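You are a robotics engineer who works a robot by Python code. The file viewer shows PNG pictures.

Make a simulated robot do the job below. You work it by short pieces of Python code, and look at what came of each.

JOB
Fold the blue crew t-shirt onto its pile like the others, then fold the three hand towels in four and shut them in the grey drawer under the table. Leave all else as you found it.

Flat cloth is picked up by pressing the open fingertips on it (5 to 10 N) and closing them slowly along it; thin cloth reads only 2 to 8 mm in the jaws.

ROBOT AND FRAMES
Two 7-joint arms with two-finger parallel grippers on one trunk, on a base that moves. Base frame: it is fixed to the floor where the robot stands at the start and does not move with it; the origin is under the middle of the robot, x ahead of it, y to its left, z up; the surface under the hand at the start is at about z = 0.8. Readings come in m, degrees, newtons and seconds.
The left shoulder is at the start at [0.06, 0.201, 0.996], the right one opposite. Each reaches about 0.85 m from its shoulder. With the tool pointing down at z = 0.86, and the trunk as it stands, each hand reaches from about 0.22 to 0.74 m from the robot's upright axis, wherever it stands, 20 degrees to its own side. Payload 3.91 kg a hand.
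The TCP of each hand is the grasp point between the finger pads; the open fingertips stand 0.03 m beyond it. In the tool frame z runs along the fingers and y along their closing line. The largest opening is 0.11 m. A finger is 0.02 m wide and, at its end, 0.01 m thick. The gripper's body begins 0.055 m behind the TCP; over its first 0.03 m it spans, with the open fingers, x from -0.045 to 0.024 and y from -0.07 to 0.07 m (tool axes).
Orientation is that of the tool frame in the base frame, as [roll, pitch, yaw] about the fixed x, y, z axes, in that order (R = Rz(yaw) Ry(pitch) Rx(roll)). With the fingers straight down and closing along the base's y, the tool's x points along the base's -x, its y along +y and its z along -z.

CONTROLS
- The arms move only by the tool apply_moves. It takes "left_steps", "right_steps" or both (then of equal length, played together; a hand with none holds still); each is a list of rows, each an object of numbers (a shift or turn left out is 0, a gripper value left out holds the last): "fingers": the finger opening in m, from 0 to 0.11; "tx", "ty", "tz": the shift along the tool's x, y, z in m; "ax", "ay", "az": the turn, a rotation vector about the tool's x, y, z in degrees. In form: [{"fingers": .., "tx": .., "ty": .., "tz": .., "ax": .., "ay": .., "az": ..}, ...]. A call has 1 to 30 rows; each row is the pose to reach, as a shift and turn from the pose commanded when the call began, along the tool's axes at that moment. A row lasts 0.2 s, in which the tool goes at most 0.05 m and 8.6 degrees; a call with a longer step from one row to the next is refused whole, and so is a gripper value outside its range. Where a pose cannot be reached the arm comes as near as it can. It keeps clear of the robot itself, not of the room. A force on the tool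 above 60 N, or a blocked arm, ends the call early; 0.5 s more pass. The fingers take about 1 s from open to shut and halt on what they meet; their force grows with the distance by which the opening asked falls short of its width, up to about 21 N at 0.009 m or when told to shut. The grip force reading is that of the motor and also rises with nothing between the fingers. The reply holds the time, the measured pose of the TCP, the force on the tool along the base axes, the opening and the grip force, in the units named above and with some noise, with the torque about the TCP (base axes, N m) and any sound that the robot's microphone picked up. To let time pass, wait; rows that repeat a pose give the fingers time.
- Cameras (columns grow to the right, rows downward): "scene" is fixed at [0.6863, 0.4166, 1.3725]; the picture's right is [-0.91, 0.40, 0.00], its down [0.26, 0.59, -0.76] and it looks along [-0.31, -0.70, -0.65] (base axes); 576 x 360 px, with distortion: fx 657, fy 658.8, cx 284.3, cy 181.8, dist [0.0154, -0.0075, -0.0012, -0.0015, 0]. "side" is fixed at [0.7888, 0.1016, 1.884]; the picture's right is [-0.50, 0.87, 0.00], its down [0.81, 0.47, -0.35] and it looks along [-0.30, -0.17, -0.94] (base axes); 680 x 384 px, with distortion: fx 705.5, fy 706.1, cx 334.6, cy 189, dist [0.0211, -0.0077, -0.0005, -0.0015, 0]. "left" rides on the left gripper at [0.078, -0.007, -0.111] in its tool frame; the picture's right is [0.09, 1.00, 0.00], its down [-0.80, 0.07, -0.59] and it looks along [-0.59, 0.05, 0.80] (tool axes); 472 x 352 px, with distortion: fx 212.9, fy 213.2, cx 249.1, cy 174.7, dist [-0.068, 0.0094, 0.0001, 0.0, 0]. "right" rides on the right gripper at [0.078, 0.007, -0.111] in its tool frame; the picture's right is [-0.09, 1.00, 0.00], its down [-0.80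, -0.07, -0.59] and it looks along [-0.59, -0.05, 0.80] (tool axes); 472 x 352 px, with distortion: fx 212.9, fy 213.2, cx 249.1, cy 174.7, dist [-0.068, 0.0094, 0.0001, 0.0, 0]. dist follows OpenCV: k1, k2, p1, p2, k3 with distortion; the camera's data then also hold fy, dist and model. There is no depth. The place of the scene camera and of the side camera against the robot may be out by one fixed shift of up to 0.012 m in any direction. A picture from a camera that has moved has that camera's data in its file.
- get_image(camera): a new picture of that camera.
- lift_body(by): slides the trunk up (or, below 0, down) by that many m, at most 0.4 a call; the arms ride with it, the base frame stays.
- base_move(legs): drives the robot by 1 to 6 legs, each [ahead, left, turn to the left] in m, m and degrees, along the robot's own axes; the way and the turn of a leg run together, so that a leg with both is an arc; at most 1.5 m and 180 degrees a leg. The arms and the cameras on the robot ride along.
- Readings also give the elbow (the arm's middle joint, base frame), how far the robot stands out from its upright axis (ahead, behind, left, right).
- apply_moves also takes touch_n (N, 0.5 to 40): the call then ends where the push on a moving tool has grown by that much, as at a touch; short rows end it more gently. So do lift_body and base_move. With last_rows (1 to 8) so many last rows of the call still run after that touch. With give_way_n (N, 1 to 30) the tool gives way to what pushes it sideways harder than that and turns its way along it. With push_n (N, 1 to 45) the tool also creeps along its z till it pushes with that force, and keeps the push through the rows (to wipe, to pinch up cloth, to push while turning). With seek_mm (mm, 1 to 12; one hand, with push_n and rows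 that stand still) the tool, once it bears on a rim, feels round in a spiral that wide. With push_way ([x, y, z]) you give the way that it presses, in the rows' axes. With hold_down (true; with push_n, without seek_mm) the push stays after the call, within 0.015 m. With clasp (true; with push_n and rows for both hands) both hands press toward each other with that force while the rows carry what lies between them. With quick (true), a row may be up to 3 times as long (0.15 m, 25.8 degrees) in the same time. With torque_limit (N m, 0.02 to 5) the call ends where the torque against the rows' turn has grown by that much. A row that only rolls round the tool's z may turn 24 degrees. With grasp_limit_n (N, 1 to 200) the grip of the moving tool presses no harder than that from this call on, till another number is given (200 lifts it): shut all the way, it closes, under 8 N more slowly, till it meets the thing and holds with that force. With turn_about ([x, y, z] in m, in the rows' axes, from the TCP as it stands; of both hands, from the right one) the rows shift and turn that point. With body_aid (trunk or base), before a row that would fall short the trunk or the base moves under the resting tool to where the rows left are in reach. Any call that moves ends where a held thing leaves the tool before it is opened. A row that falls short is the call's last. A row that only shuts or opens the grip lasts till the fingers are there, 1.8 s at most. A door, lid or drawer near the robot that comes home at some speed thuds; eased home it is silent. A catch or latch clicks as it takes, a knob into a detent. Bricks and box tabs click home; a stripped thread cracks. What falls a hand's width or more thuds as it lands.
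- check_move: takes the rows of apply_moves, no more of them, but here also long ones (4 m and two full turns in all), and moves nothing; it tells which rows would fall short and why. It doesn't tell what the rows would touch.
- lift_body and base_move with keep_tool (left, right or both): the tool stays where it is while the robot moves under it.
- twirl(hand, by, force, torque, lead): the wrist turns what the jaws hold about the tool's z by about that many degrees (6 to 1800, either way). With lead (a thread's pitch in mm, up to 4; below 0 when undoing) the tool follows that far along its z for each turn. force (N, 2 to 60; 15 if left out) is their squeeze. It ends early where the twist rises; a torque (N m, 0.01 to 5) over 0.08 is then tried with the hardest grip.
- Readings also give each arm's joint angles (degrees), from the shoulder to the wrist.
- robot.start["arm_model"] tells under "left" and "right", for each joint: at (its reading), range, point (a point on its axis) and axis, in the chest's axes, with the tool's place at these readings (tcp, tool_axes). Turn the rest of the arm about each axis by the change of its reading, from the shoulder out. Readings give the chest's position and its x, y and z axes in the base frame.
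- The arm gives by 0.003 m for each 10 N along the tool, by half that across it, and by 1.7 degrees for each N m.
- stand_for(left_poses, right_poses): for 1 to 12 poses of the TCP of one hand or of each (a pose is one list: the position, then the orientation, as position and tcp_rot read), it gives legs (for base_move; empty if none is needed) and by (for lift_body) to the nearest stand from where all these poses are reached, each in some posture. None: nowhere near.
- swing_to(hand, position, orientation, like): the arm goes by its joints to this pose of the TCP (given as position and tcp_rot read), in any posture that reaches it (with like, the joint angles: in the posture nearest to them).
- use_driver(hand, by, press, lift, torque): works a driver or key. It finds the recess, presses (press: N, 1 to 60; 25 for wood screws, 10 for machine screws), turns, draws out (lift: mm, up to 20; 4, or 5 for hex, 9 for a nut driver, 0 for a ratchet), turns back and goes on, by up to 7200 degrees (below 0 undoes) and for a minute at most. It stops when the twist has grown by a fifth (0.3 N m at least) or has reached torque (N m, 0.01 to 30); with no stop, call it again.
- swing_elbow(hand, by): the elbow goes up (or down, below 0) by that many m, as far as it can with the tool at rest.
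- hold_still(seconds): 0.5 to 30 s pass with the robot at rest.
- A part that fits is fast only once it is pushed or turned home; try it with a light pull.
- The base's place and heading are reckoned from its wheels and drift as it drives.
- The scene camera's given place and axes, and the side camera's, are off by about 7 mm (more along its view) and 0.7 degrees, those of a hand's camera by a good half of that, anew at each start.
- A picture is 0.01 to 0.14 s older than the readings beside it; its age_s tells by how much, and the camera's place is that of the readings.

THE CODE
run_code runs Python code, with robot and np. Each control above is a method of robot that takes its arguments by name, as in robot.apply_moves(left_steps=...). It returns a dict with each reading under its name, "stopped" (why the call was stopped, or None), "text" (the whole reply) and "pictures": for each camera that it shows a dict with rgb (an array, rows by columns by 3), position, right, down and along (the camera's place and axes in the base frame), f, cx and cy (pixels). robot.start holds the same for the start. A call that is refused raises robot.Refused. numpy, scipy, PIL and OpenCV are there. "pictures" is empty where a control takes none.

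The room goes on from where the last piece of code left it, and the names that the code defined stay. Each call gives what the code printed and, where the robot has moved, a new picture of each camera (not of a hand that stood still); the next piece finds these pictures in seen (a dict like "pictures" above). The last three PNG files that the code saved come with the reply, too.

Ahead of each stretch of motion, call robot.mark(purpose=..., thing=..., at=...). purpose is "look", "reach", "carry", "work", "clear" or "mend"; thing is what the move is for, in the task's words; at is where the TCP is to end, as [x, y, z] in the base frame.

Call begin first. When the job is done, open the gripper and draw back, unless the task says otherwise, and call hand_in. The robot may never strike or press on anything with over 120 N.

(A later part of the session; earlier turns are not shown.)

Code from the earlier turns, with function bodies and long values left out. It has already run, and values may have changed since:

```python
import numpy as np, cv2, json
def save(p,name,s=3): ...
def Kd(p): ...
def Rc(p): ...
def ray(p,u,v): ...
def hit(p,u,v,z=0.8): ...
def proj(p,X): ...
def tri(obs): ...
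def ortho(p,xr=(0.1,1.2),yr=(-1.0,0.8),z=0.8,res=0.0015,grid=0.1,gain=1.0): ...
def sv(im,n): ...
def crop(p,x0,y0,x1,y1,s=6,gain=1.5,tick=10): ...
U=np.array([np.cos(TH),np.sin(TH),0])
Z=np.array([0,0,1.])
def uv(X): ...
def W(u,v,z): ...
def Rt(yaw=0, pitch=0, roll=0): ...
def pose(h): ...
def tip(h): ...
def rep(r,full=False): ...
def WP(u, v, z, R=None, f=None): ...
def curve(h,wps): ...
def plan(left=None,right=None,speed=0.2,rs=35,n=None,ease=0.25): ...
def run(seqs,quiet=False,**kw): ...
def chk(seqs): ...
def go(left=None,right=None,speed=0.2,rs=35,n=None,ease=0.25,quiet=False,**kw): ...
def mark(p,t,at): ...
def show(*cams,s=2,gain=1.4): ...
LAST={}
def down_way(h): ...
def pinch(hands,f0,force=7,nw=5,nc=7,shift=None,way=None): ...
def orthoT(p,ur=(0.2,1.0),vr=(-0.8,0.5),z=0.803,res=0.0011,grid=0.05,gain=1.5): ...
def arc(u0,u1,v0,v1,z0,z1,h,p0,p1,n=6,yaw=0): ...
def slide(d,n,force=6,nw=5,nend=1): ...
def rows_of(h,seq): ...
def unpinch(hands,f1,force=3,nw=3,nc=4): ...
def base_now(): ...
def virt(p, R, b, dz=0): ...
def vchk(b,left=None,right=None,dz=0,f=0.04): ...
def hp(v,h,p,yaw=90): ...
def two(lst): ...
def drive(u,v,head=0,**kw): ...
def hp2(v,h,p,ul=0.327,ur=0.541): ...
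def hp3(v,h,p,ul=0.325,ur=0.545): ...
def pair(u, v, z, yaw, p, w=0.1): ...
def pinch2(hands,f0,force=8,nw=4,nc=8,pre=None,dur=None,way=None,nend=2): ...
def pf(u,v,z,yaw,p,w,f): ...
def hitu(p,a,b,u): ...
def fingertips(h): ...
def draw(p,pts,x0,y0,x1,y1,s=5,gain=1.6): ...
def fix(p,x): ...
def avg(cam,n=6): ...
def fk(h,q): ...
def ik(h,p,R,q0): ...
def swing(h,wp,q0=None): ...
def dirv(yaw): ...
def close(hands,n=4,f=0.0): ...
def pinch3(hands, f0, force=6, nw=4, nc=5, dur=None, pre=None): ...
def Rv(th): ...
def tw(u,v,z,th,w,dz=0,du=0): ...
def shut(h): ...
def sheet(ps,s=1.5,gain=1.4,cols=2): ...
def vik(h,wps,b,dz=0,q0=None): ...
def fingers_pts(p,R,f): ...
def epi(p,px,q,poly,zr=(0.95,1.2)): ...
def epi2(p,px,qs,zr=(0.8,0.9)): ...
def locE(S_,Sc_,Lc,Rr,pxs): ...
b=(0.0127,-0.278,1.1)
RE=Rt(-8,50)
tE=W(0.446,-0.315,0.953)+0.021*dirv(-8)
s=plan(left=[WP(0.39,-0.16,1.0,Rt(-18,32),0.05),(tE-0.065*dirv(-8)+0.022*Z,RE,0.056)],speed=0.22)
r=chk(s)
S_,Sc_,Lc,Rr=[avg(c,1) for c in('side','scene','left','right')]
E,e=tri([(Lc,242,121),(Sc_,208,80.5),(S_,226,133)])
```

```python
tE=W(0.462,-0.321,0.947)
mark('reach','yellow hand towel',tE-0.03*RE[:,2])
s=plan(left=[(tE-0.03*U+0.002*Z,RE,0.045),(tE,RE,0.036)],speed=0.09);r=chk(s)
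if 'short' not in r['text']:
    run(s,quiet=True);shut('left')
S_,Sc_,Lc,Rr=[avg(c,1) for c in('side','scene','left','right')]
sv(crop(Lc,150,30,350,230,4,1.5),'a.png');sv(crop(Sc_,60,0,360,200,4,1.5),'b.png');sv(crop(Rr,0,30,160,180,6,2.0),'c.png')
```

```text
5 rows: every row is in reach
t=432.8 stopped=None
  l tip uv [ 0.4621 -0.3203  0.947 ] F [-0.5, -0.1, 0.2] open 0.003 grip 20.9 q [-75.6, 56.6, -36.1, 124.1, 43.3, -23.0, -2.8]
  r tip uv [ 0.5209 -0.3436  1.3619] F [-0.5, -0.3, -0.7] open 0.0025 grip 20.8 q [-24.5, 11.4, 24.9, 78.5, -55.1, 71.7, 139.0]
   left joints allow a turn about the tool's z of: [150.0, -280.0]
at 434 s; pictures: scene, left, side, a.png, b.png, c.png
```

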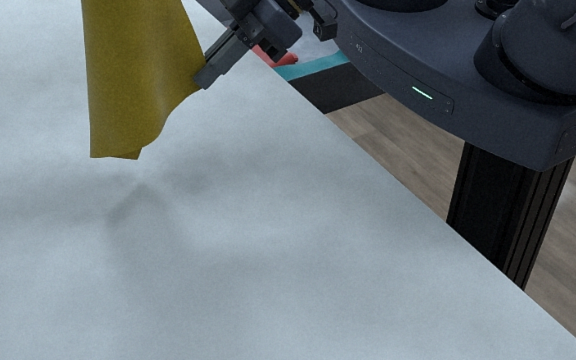

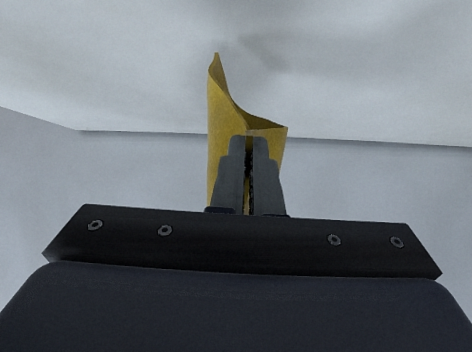

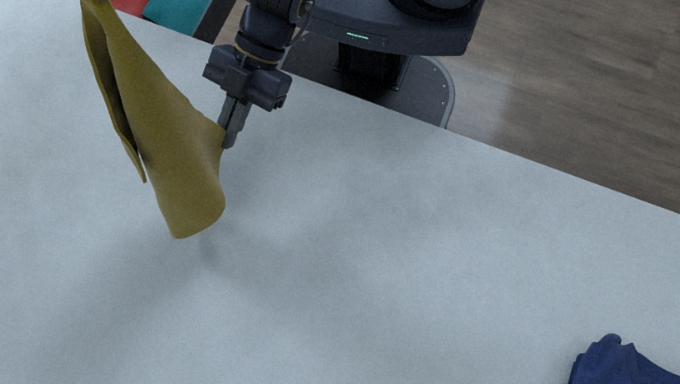

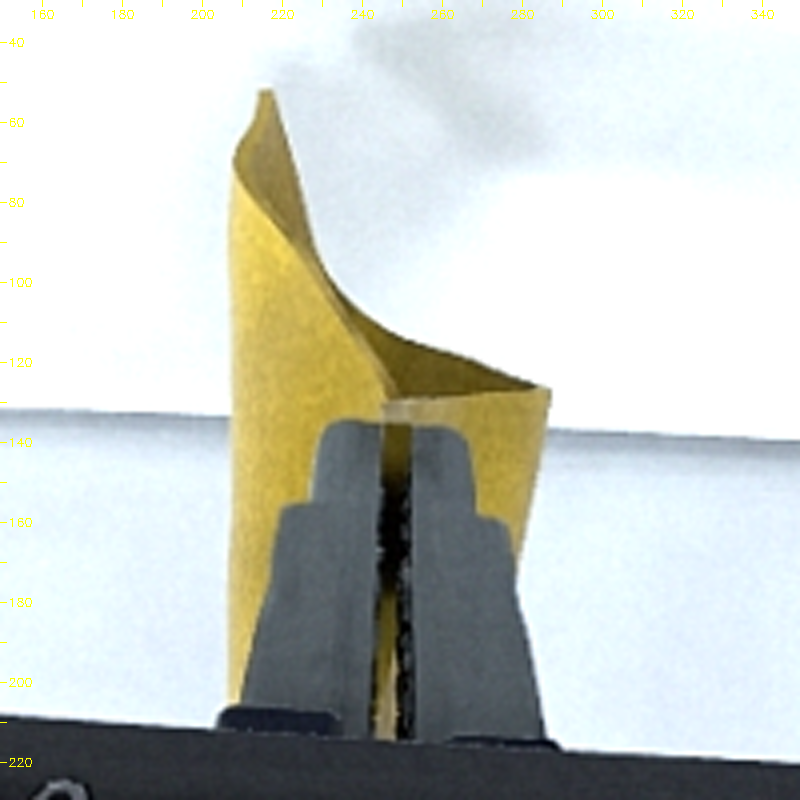

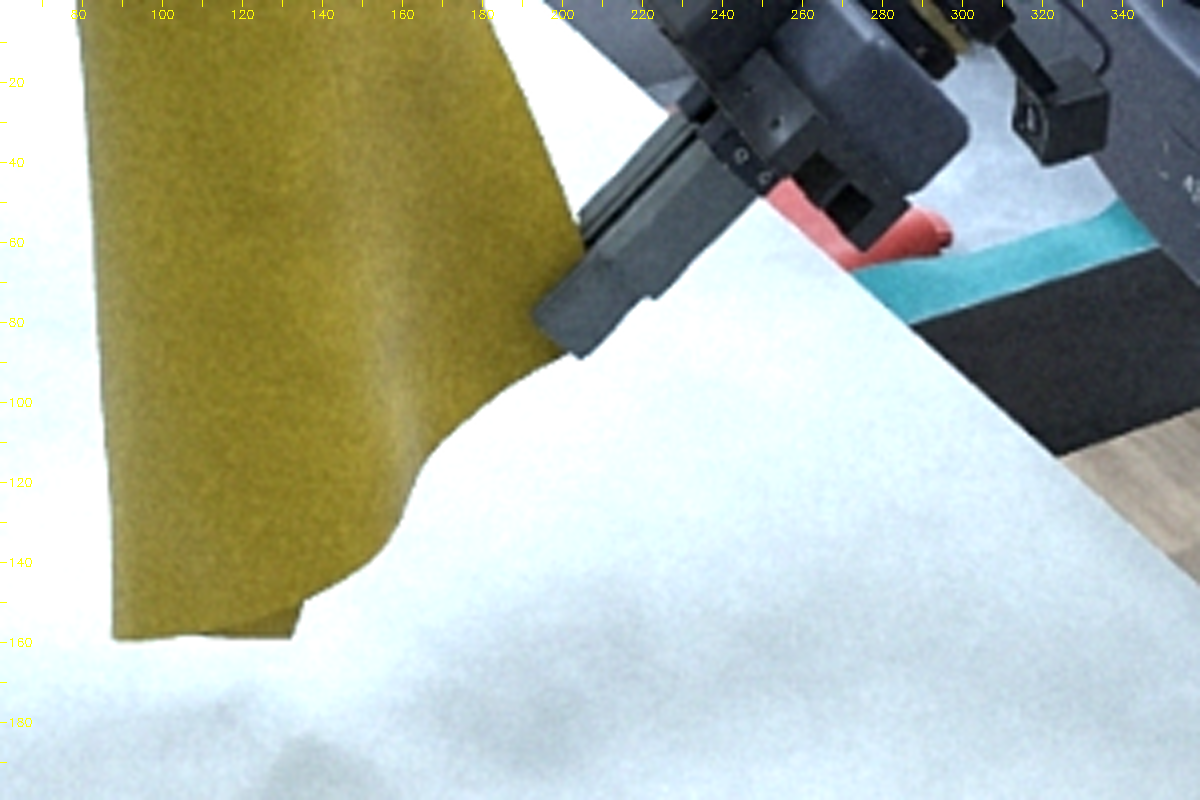

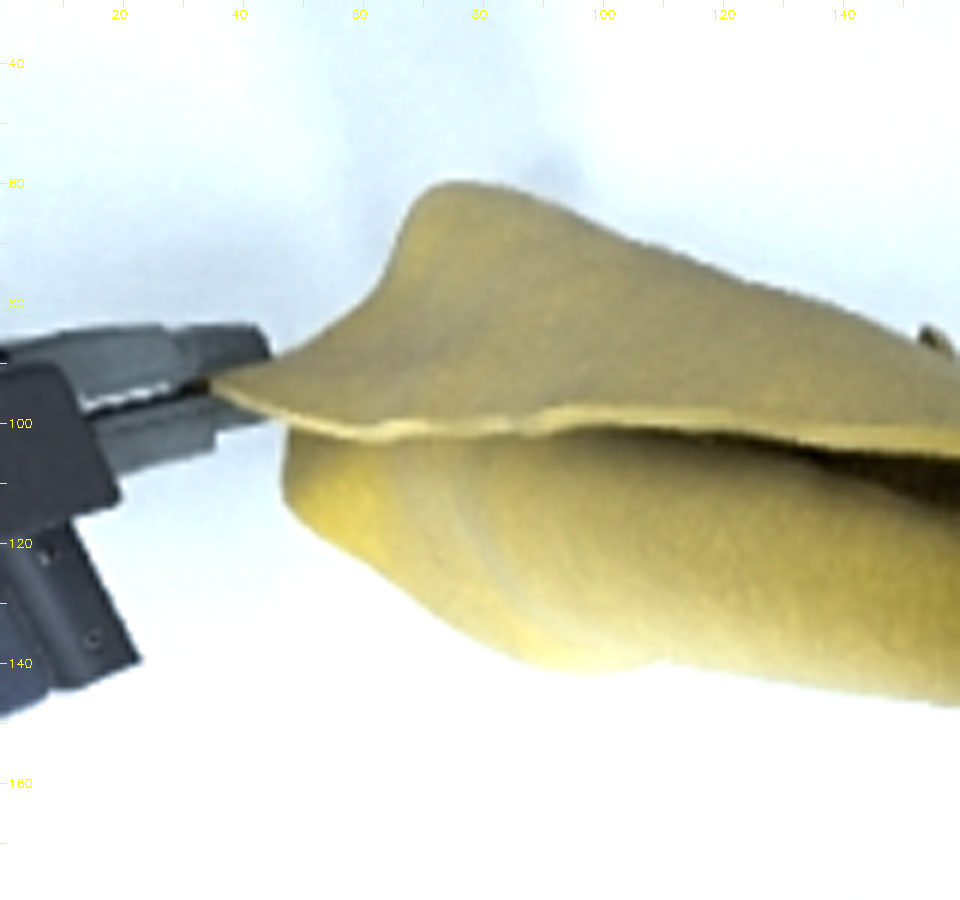

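```python
G={'left':Rt(-80,3),'right':Rt(-85,-22)};vc=-0.265
mark('work','yellow hand towel',W(0.44,vc,1.16))
L_=[WP(0.47,-0.26,1.02,Rt(-20,40)),WP(0.465,-0.17,1.11,Rv(18)@Rt(-50,12)),WP(0.45,-0.085,1.135,Rv(18)@G['left'])]
R_=[WP(0.515,-0.37,1.365,Rv(48)@Rt(-90,0)),WP(0.495,-0.425,1.34,Rv(42)@Rt(-88,-6)),WP(0.46,-0.455,1.24,Rv(28)@Rt(-86,-15))]
a,b_=tw(0.435,vc,1.13,18,0.196);L_.append(a);R_.append(b_)
s=plan(left=L_,right=R_,speed=0.17);r=chk(s)
print('max spacing',max(np.linalg.norm((x[0]+0.03*x[1][:,2])-(y[0]+0.03*y[1][:,2])) for x,y in zip(s['left'],s['right'])))
if 'short' not in r['text']: run(s)
show('side','scene','left',gain=1.3)
```

```text
18 rows: every row is in reach
max spacing 0.41077909383149663
t=438.6 stopped=None
  l tip uv [ 0.4349 -0.0687  1.1296] F [-0.6, -0.4, -0.4] open 0.003 grip 21.1 q [-75.8, 1.7, -63.2, 108.5, -21.6, 57.1, -62.5]
  r tip uv [ 0.4354 -0.4595  1.1298] F [-0.3, -0.3, -0.3] open 0.0025 grip 20.4 q [-0.3, -0.2, 2.0, 107.7, 1.6, 57.1, 81.4]
   left joints allow a turn about the tool's z of: [110.0, -310.0] | right joints allow a turn about the tool's z of: [90.0, -250.0]
at 441 s; pictures: scene, right, left, side, a.png, b.png, c.png
```

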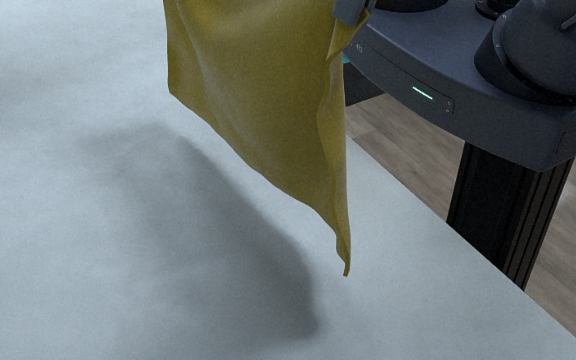

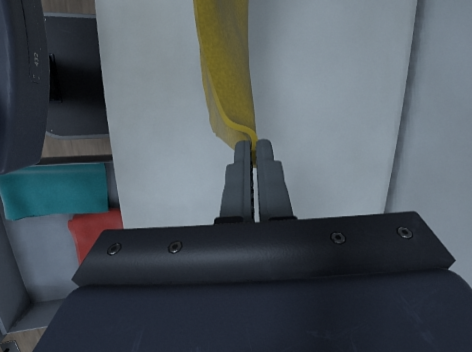

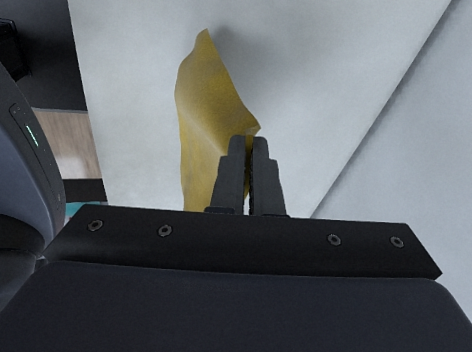

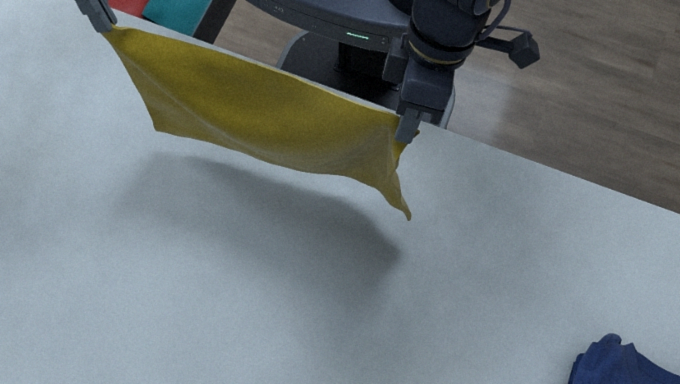

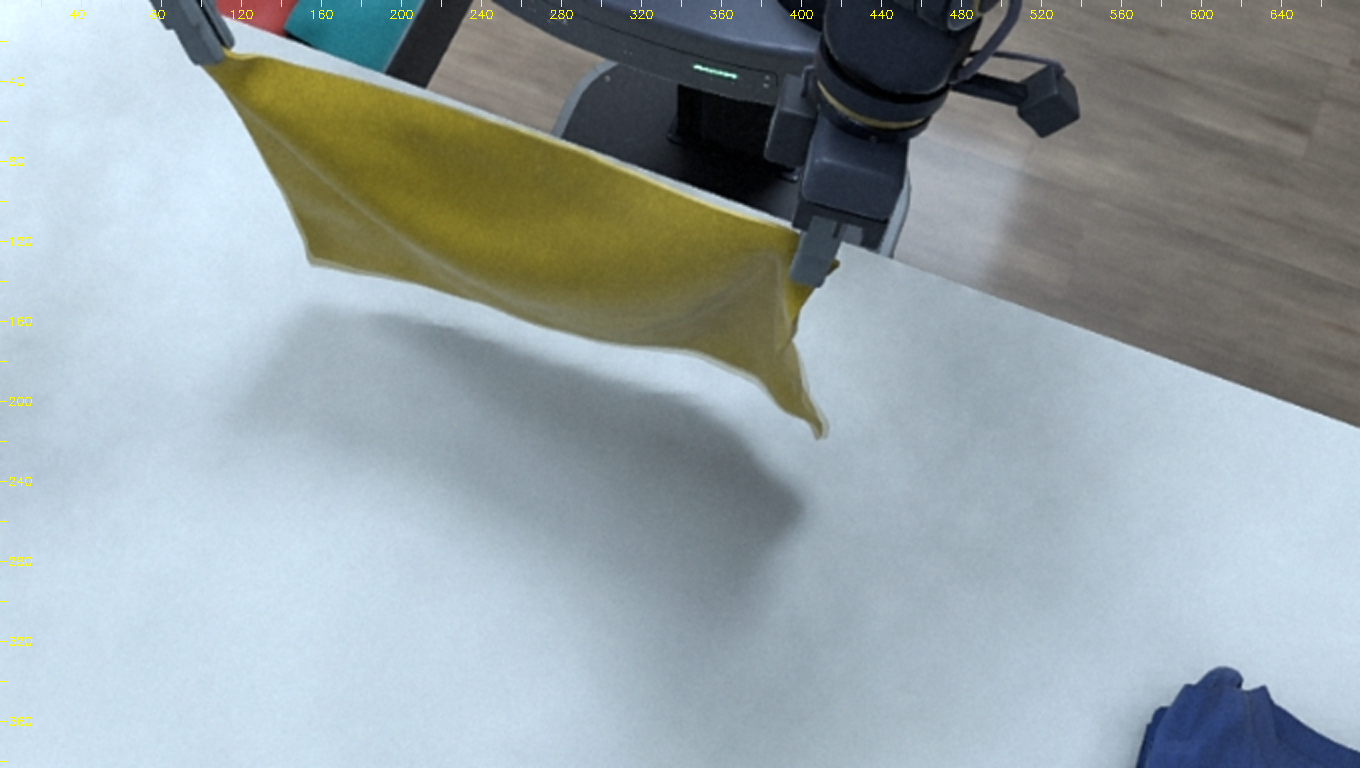

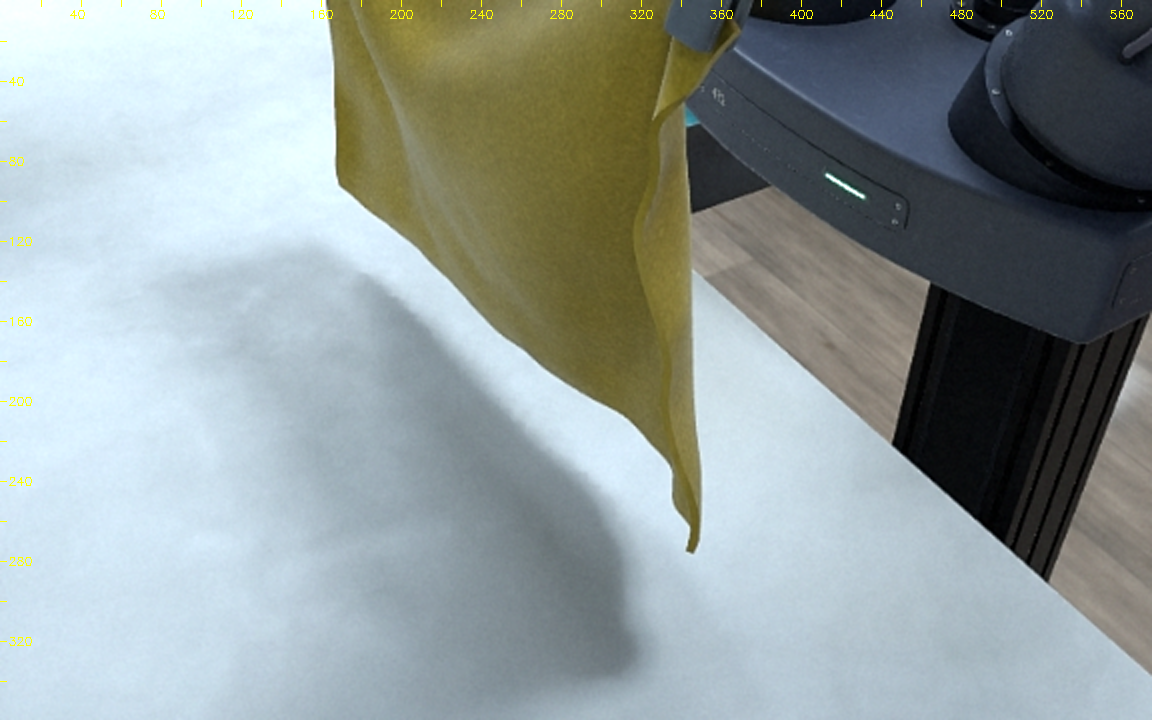

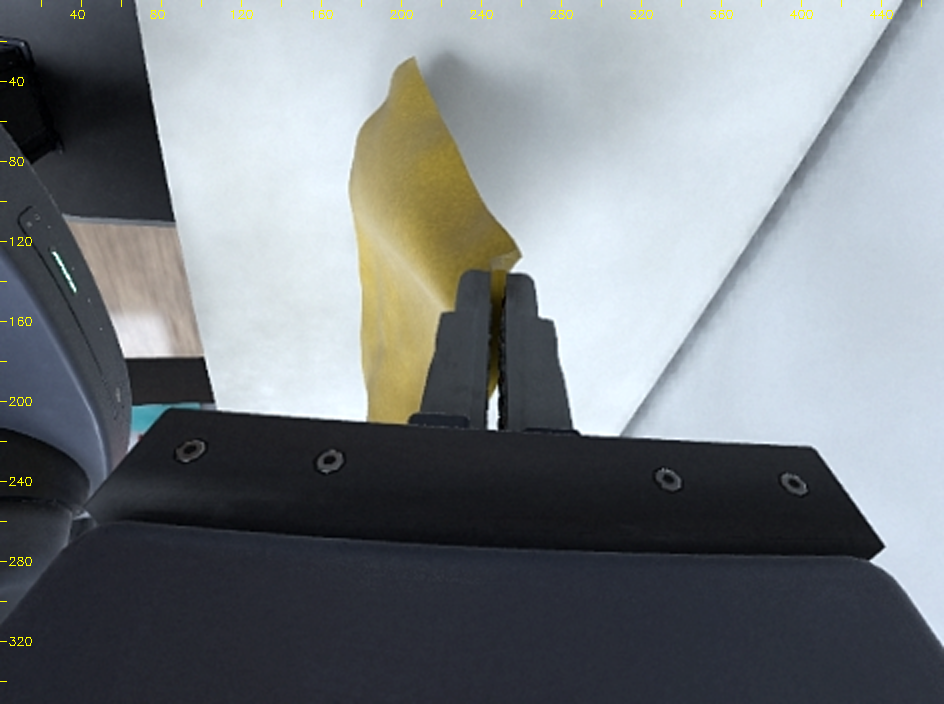

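```python
S_,Sc_=LAST['side'],LAST['scene']
Cs=[tri([(S_,*a),(Sc_,*b)])[0] for a,b in [((410,218),(345,275)),((155,130),(169,92))]];print([uv(c) for c in Cs])
dz=np.mean([c[2] for c in Cs])-0.845;print(dz)
w=0.206
mark('work','yellow hand towel',W(0.65,vc,0.95))
s=plan(**two([tw(0.425,vc,1.088-dz,18,0.204),tw(0.47,vc,1.064-dz,18,w),tw(0.52,vc,1.043-dz,18,w),tw(0.57,vc,1.006-dz,18,w),tw(0.655,vc,0.922,18,w)]),speed=0.13);r=chk(s)
if 'short' not in r['text']: run(s)
show('side','scene',gain=1.3)
sv(orthoT(LAST['side'],(0.38,0.73),(-0.56,0.04),0.804,0.0005,0.05),'c.png')
```

```text
[array([ 0.4392, -0.0327,  0.8669]), array([ 0.4458, -0.4655,  0.847 ])]
0.011907260877092485
15 rows: every row is in reach
t=444.3 stopped=None
  l tip uv [ 0.6543 -0.0597  0.9217] F [-0.6, -0.3, 0.1] open 0.003 grip 20.8 q [-20.1, 54.2, -36.1, 76.3, 20.4, 37.5, -97.5]
  r tip uv [ 0.6552 -0.4703  0.9221] F [-0.3, -0.2, -0.2] open 0.0025 grip 20.7 q [9.2, 49.1, 1.5, 73.0, 5.3, 43.1, 68.0]
   left joints allow a turn about the tool's z of: [120.0, -290.0] | right joints allow a turn about the tool's z of: [130.0, -280.0]
at 445 s; pictures: scene, right, left, side, a.png, b.png, c.png
```

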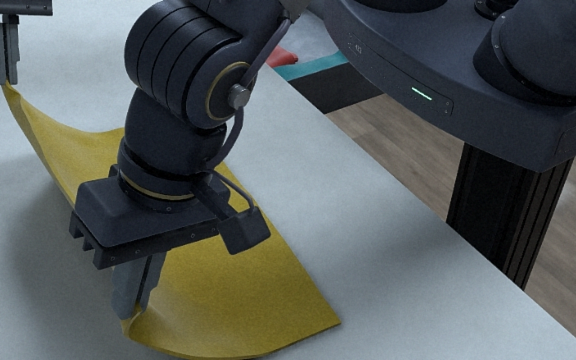

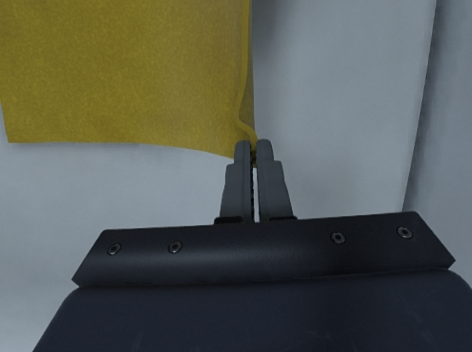

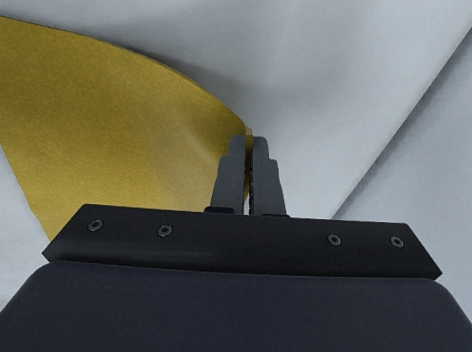

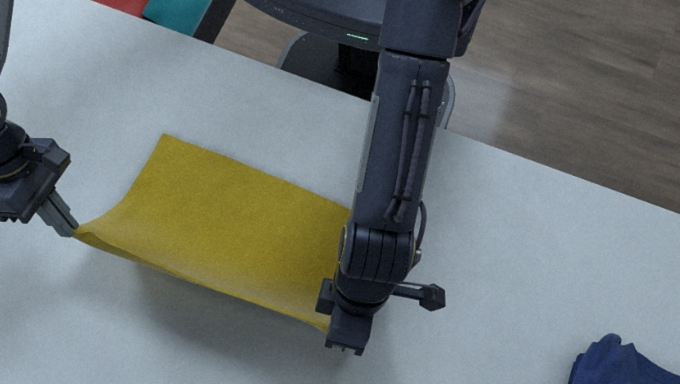

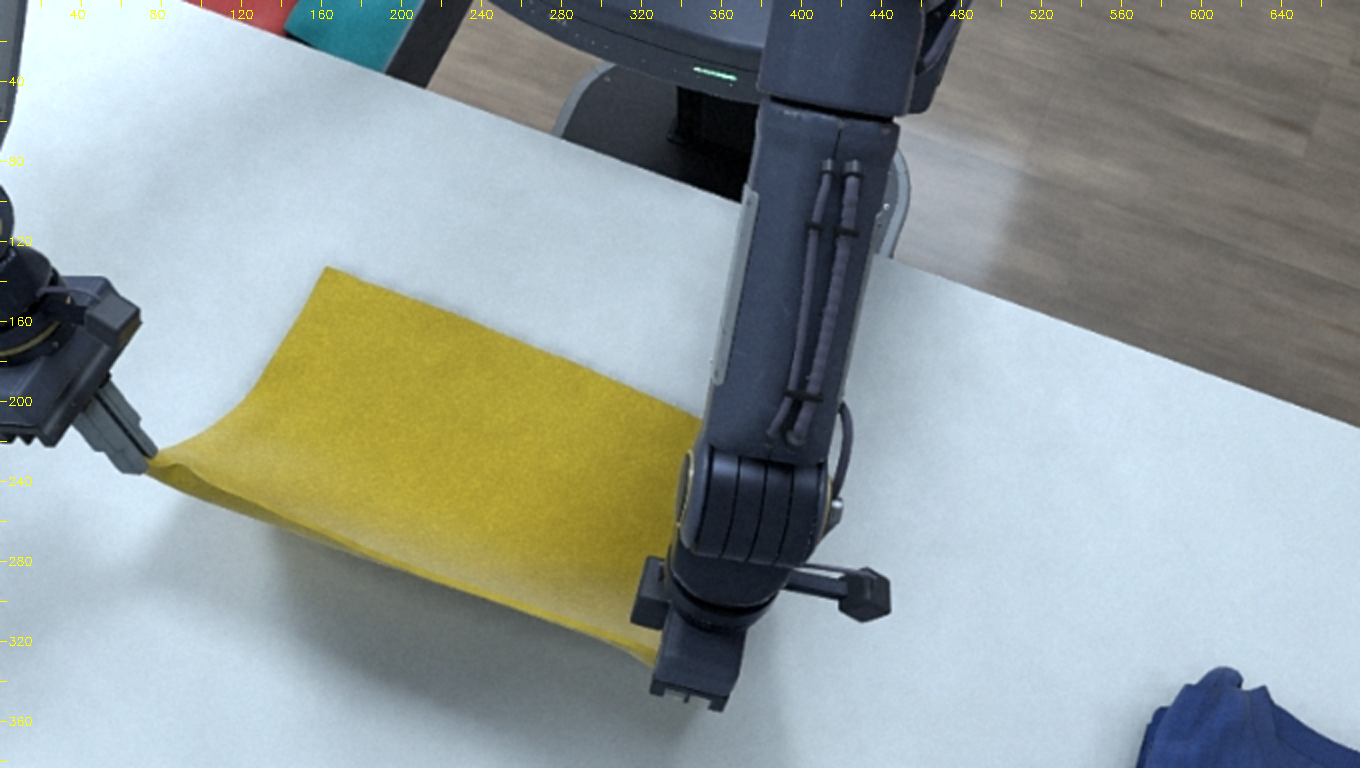

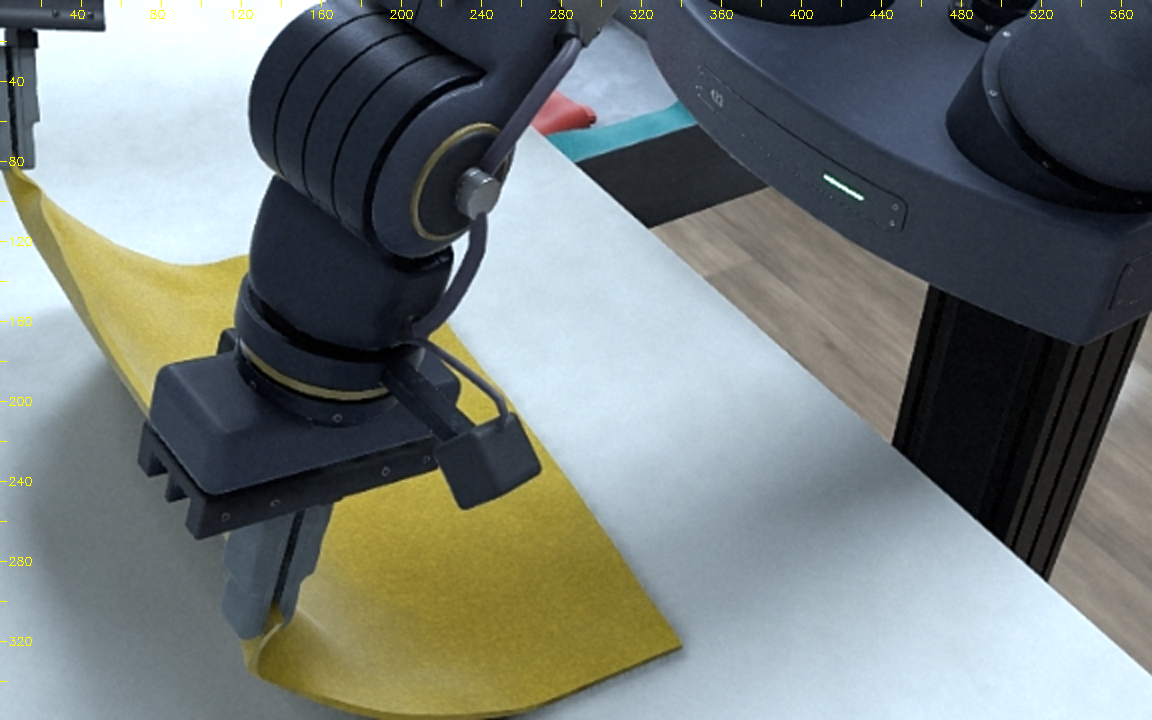

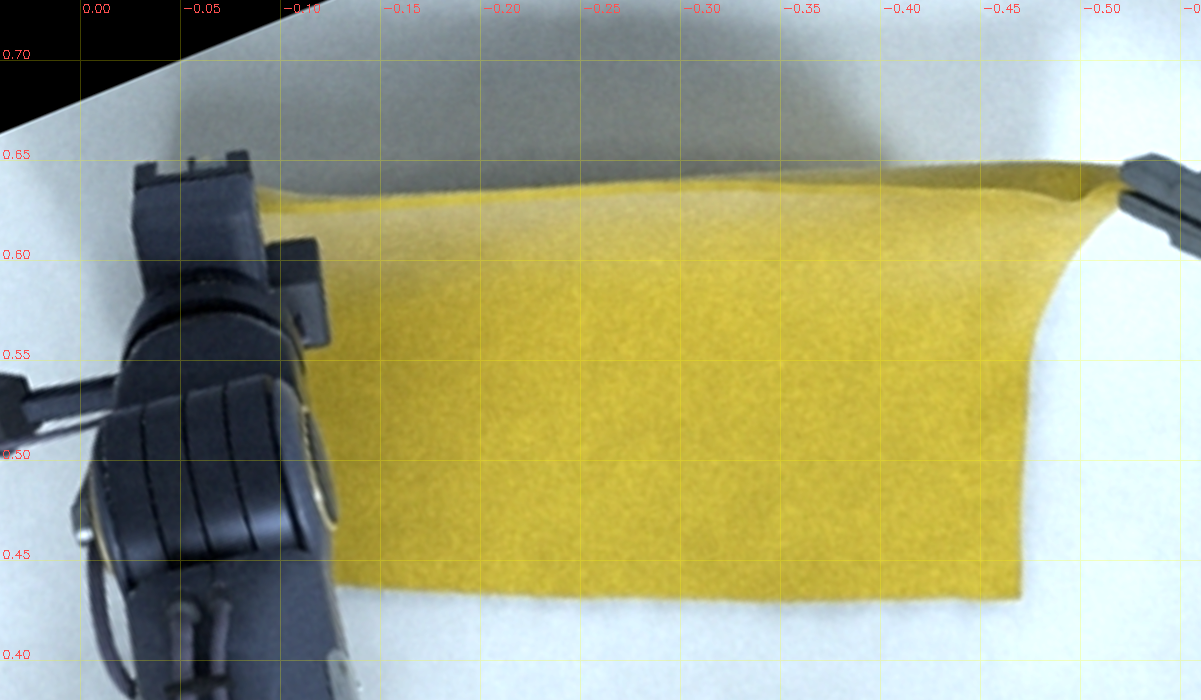

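```python
cl=uv(hit(LAST['scene'],340,323,0.805));cr=uv(hit(LAST['side'],163,133.5,0.805));print(cl,cr,uv(hit(LAST['right'],8,142,0.805)))
ul,ur=cl[0]+0.009,cr[0]+0.004;um=(ul+ur)/2;du=(ul-ur)/2;vm=(cl[1]+cr[1])/2-0.002;print(um,du,vm)
mark('work','yellow hand towel',W(um,vm,0.845))
s=plan(**two([tw(0.58,-0.262,0.926,20,w,du=du*0.3),tw(0.505,vm,0.875,24,w,du=du*0.8),tw(um,vm,0.819,26,w,du=du)]),speed=0.12);r=chk(s)
if 'short' not in r['text']: run(s)
show('side','scene',gain=1.3)
sv(orthoT(LAST['side'],(0.36,0.66),(-0.56,0.04),0.808,0.0005,0.05),'c.png')
```

```text
[ 0.4494 -0.0234  0.805 ] [ 0.4323 -0.4684  0.805 ] [ 0.4881 -0.9969  0.805 ]
0.44735224580216065 0.011009829407925276 -0.24788467235674042
13 rows: every row is in reach
t=448.1 stopped=None
  l tip uv [ 0.4583 -0.0423  0.8201] F [0.1, -0.3, 1.2] open 0.0032 grip 21.5 q [7.4, 43.0, -6.1, 125.5, 16.6, -18.2, -114.3]
  r tip uv [ 0.4372 -0.4529  0.819 ] F [-0.1, -0.2, -0.3] open 0.0025 grip 21.3 q [34.8, 44.7, 18.1, 127.1, 4.2, -10.3, 49.0]
   left joints allow a turn about the tool's z of: [190.0, -360.0] | right joints allow a turn about the tool's z of: [230.0, -350.0]
at 448 s; pictures: scene, right, left, side, a.png, b.png, c.png
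```

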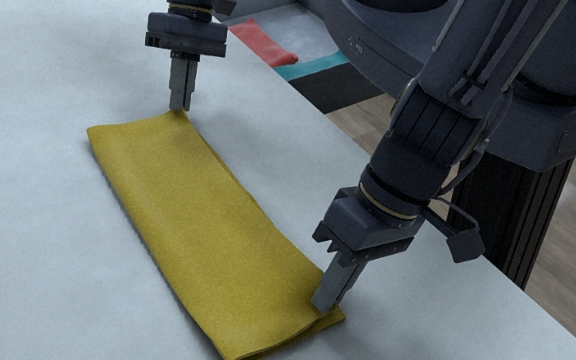

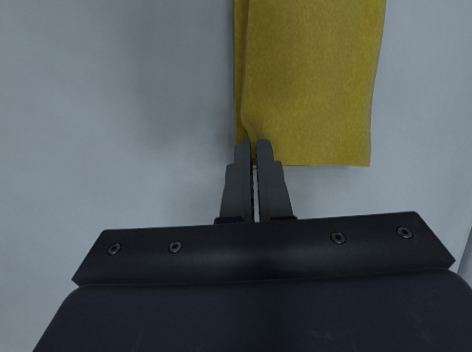

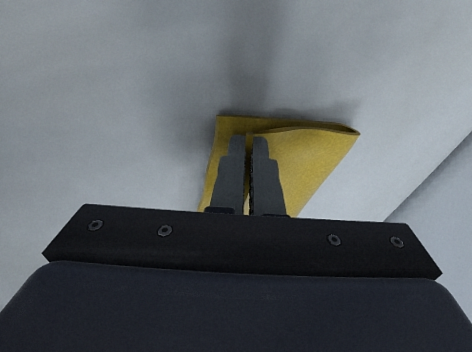

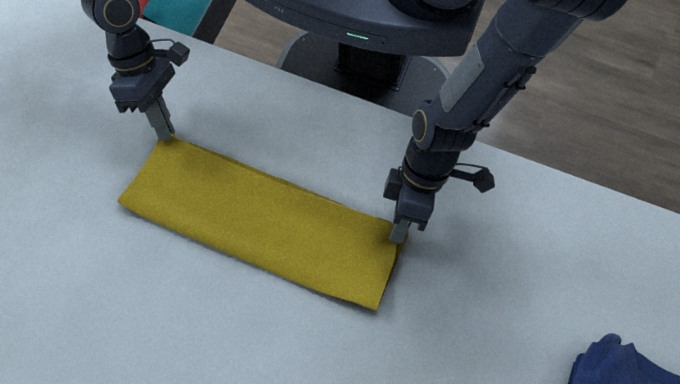

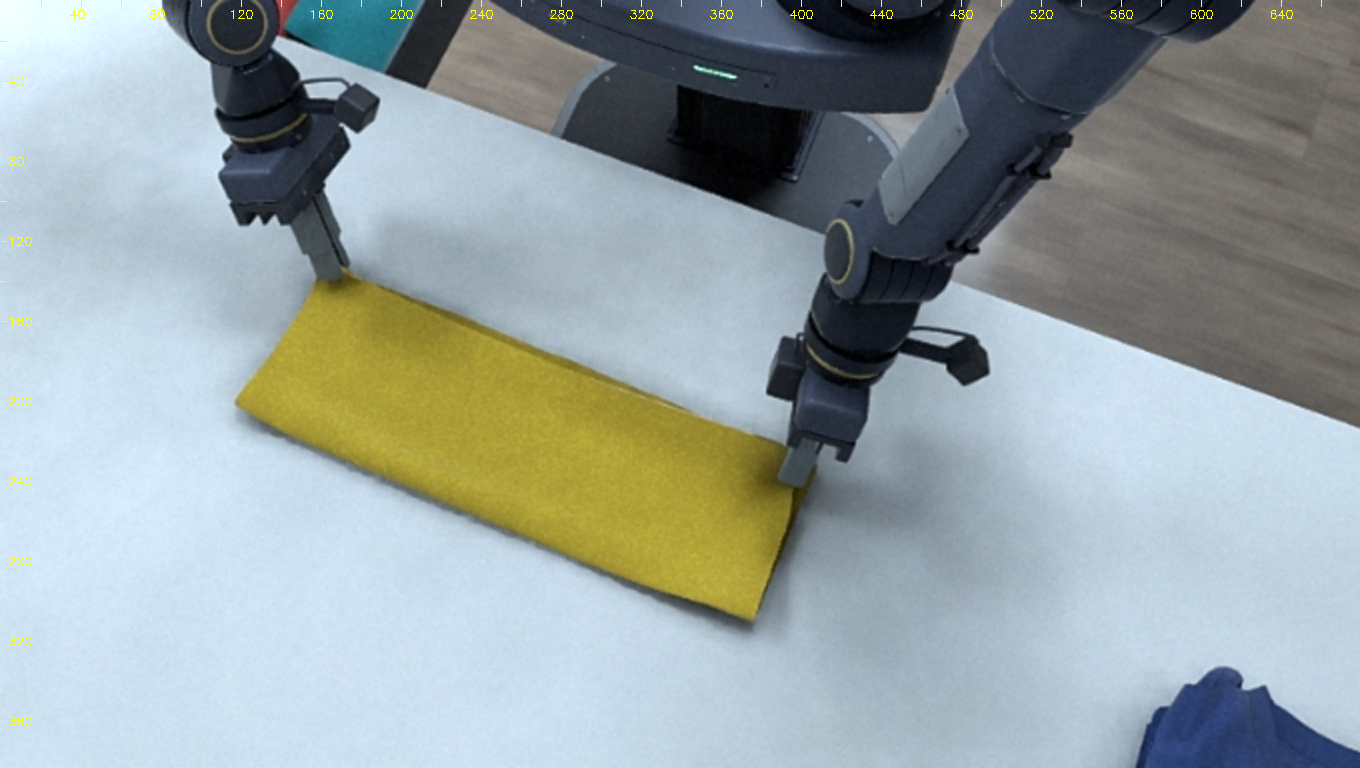

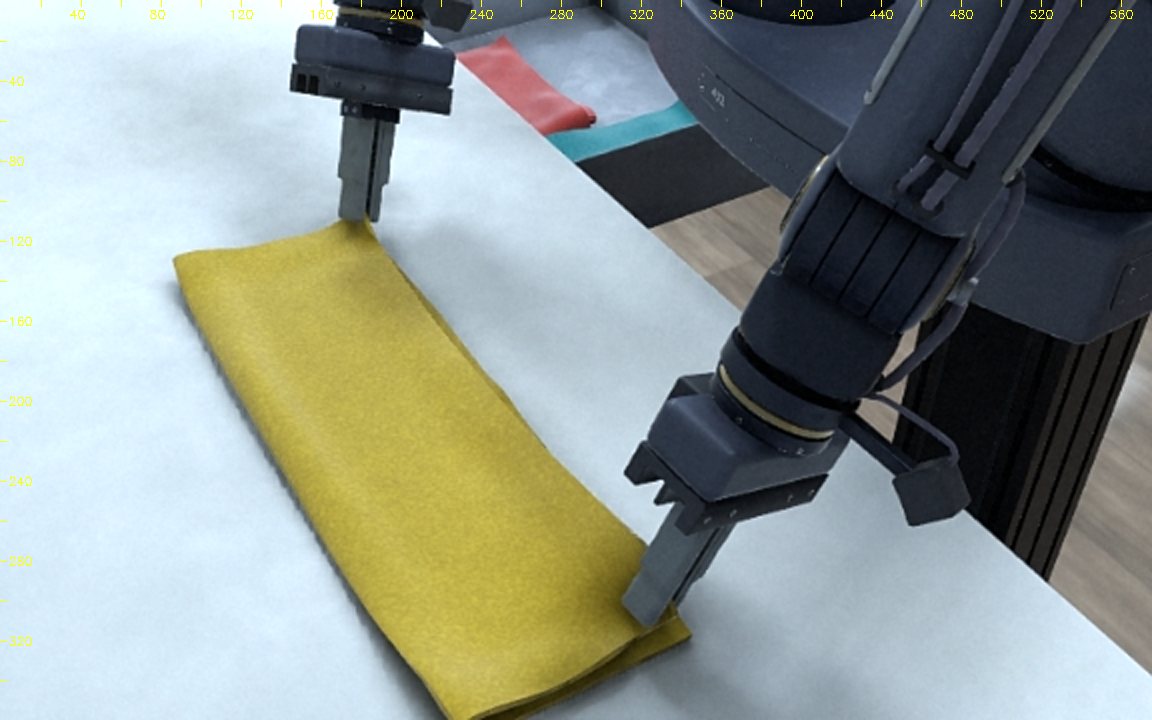

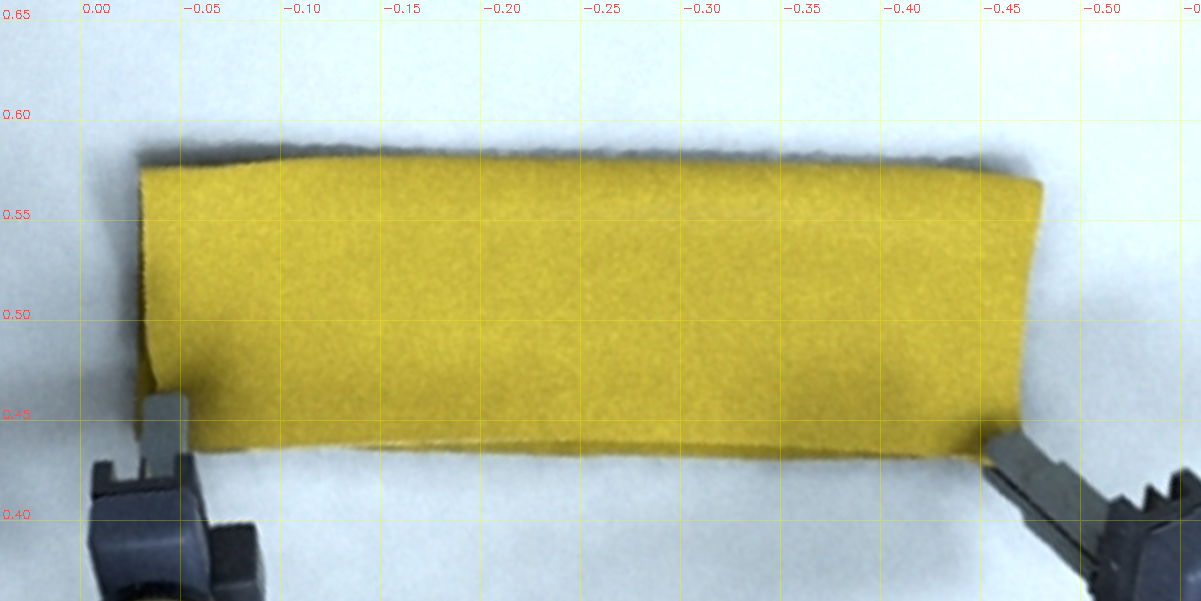

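```python
mark('clear','yellow hand towel',W(0.51,-0.13,0.96))
tl,tr=tip('left'),tip('right');zl,zr=pose('left')[1][:,2],pose('right')[1][:,2]
go(left=[(tl+0.002*Z,None,0.022),(tl+0.007*Z,None,0.044)],right=[(tr+0.002*Z,None,0.022),(tr+0.006*Z,None,0.044)],n=3,quiet=True)
s=plan(left=[(tl-0.04*zl+0.012*Z,None,0.046),WP(0.46,-0.06,0.92,Rv(12)@Rt(-50,0),0.06),WP(0.5,-0.12,0.94,Rt(-15,0),0.075)],right=[(tr-0.04*zr+0.012*Z,None,0.046),WP(0.40,-0.56,0.93,Rv(12)@Rt(-40,-8),0.07),WP(0.36,-0.66,0.95,Rt(45,15),0.1)],speed=0.22,rs=45);r=chk(s)
if 'short' not in r['text']: run(s)
show('side','scene',gain=1.3)
sv(orthoT(LAST['side'],(0.36,0.66),(-0.56,0.04),0.808,0.0005,0.05),'c.png')
```

```text
20 rows: every row is in reach
t=454.6 stopped=None
  l tip uv [ 0.4999 -0.1202  0.9399] F [-0.5, 0.0, 0.3] open 0.0757 grip 0.1 q [-51.1, 61.1, -68.0, 95.7, 41.6, 57.9, -40.7]
  r tip uv [ 0.36   -0.6596  0.9503] F [0.1, -0.2, -0.2] open 0.0988 grip 0.1 q [54.2, 9.2, 16.7, 118.5, -5.3, 38.2, -80.1]
   left joints allow a turn about the tool's z of: [200.0, -230.0] | right joints allow a turn about the tool's z of: [260.0, -140.0]
at 455 s; pictures: scene, right, left, side, a.png, b.png, c.png
```

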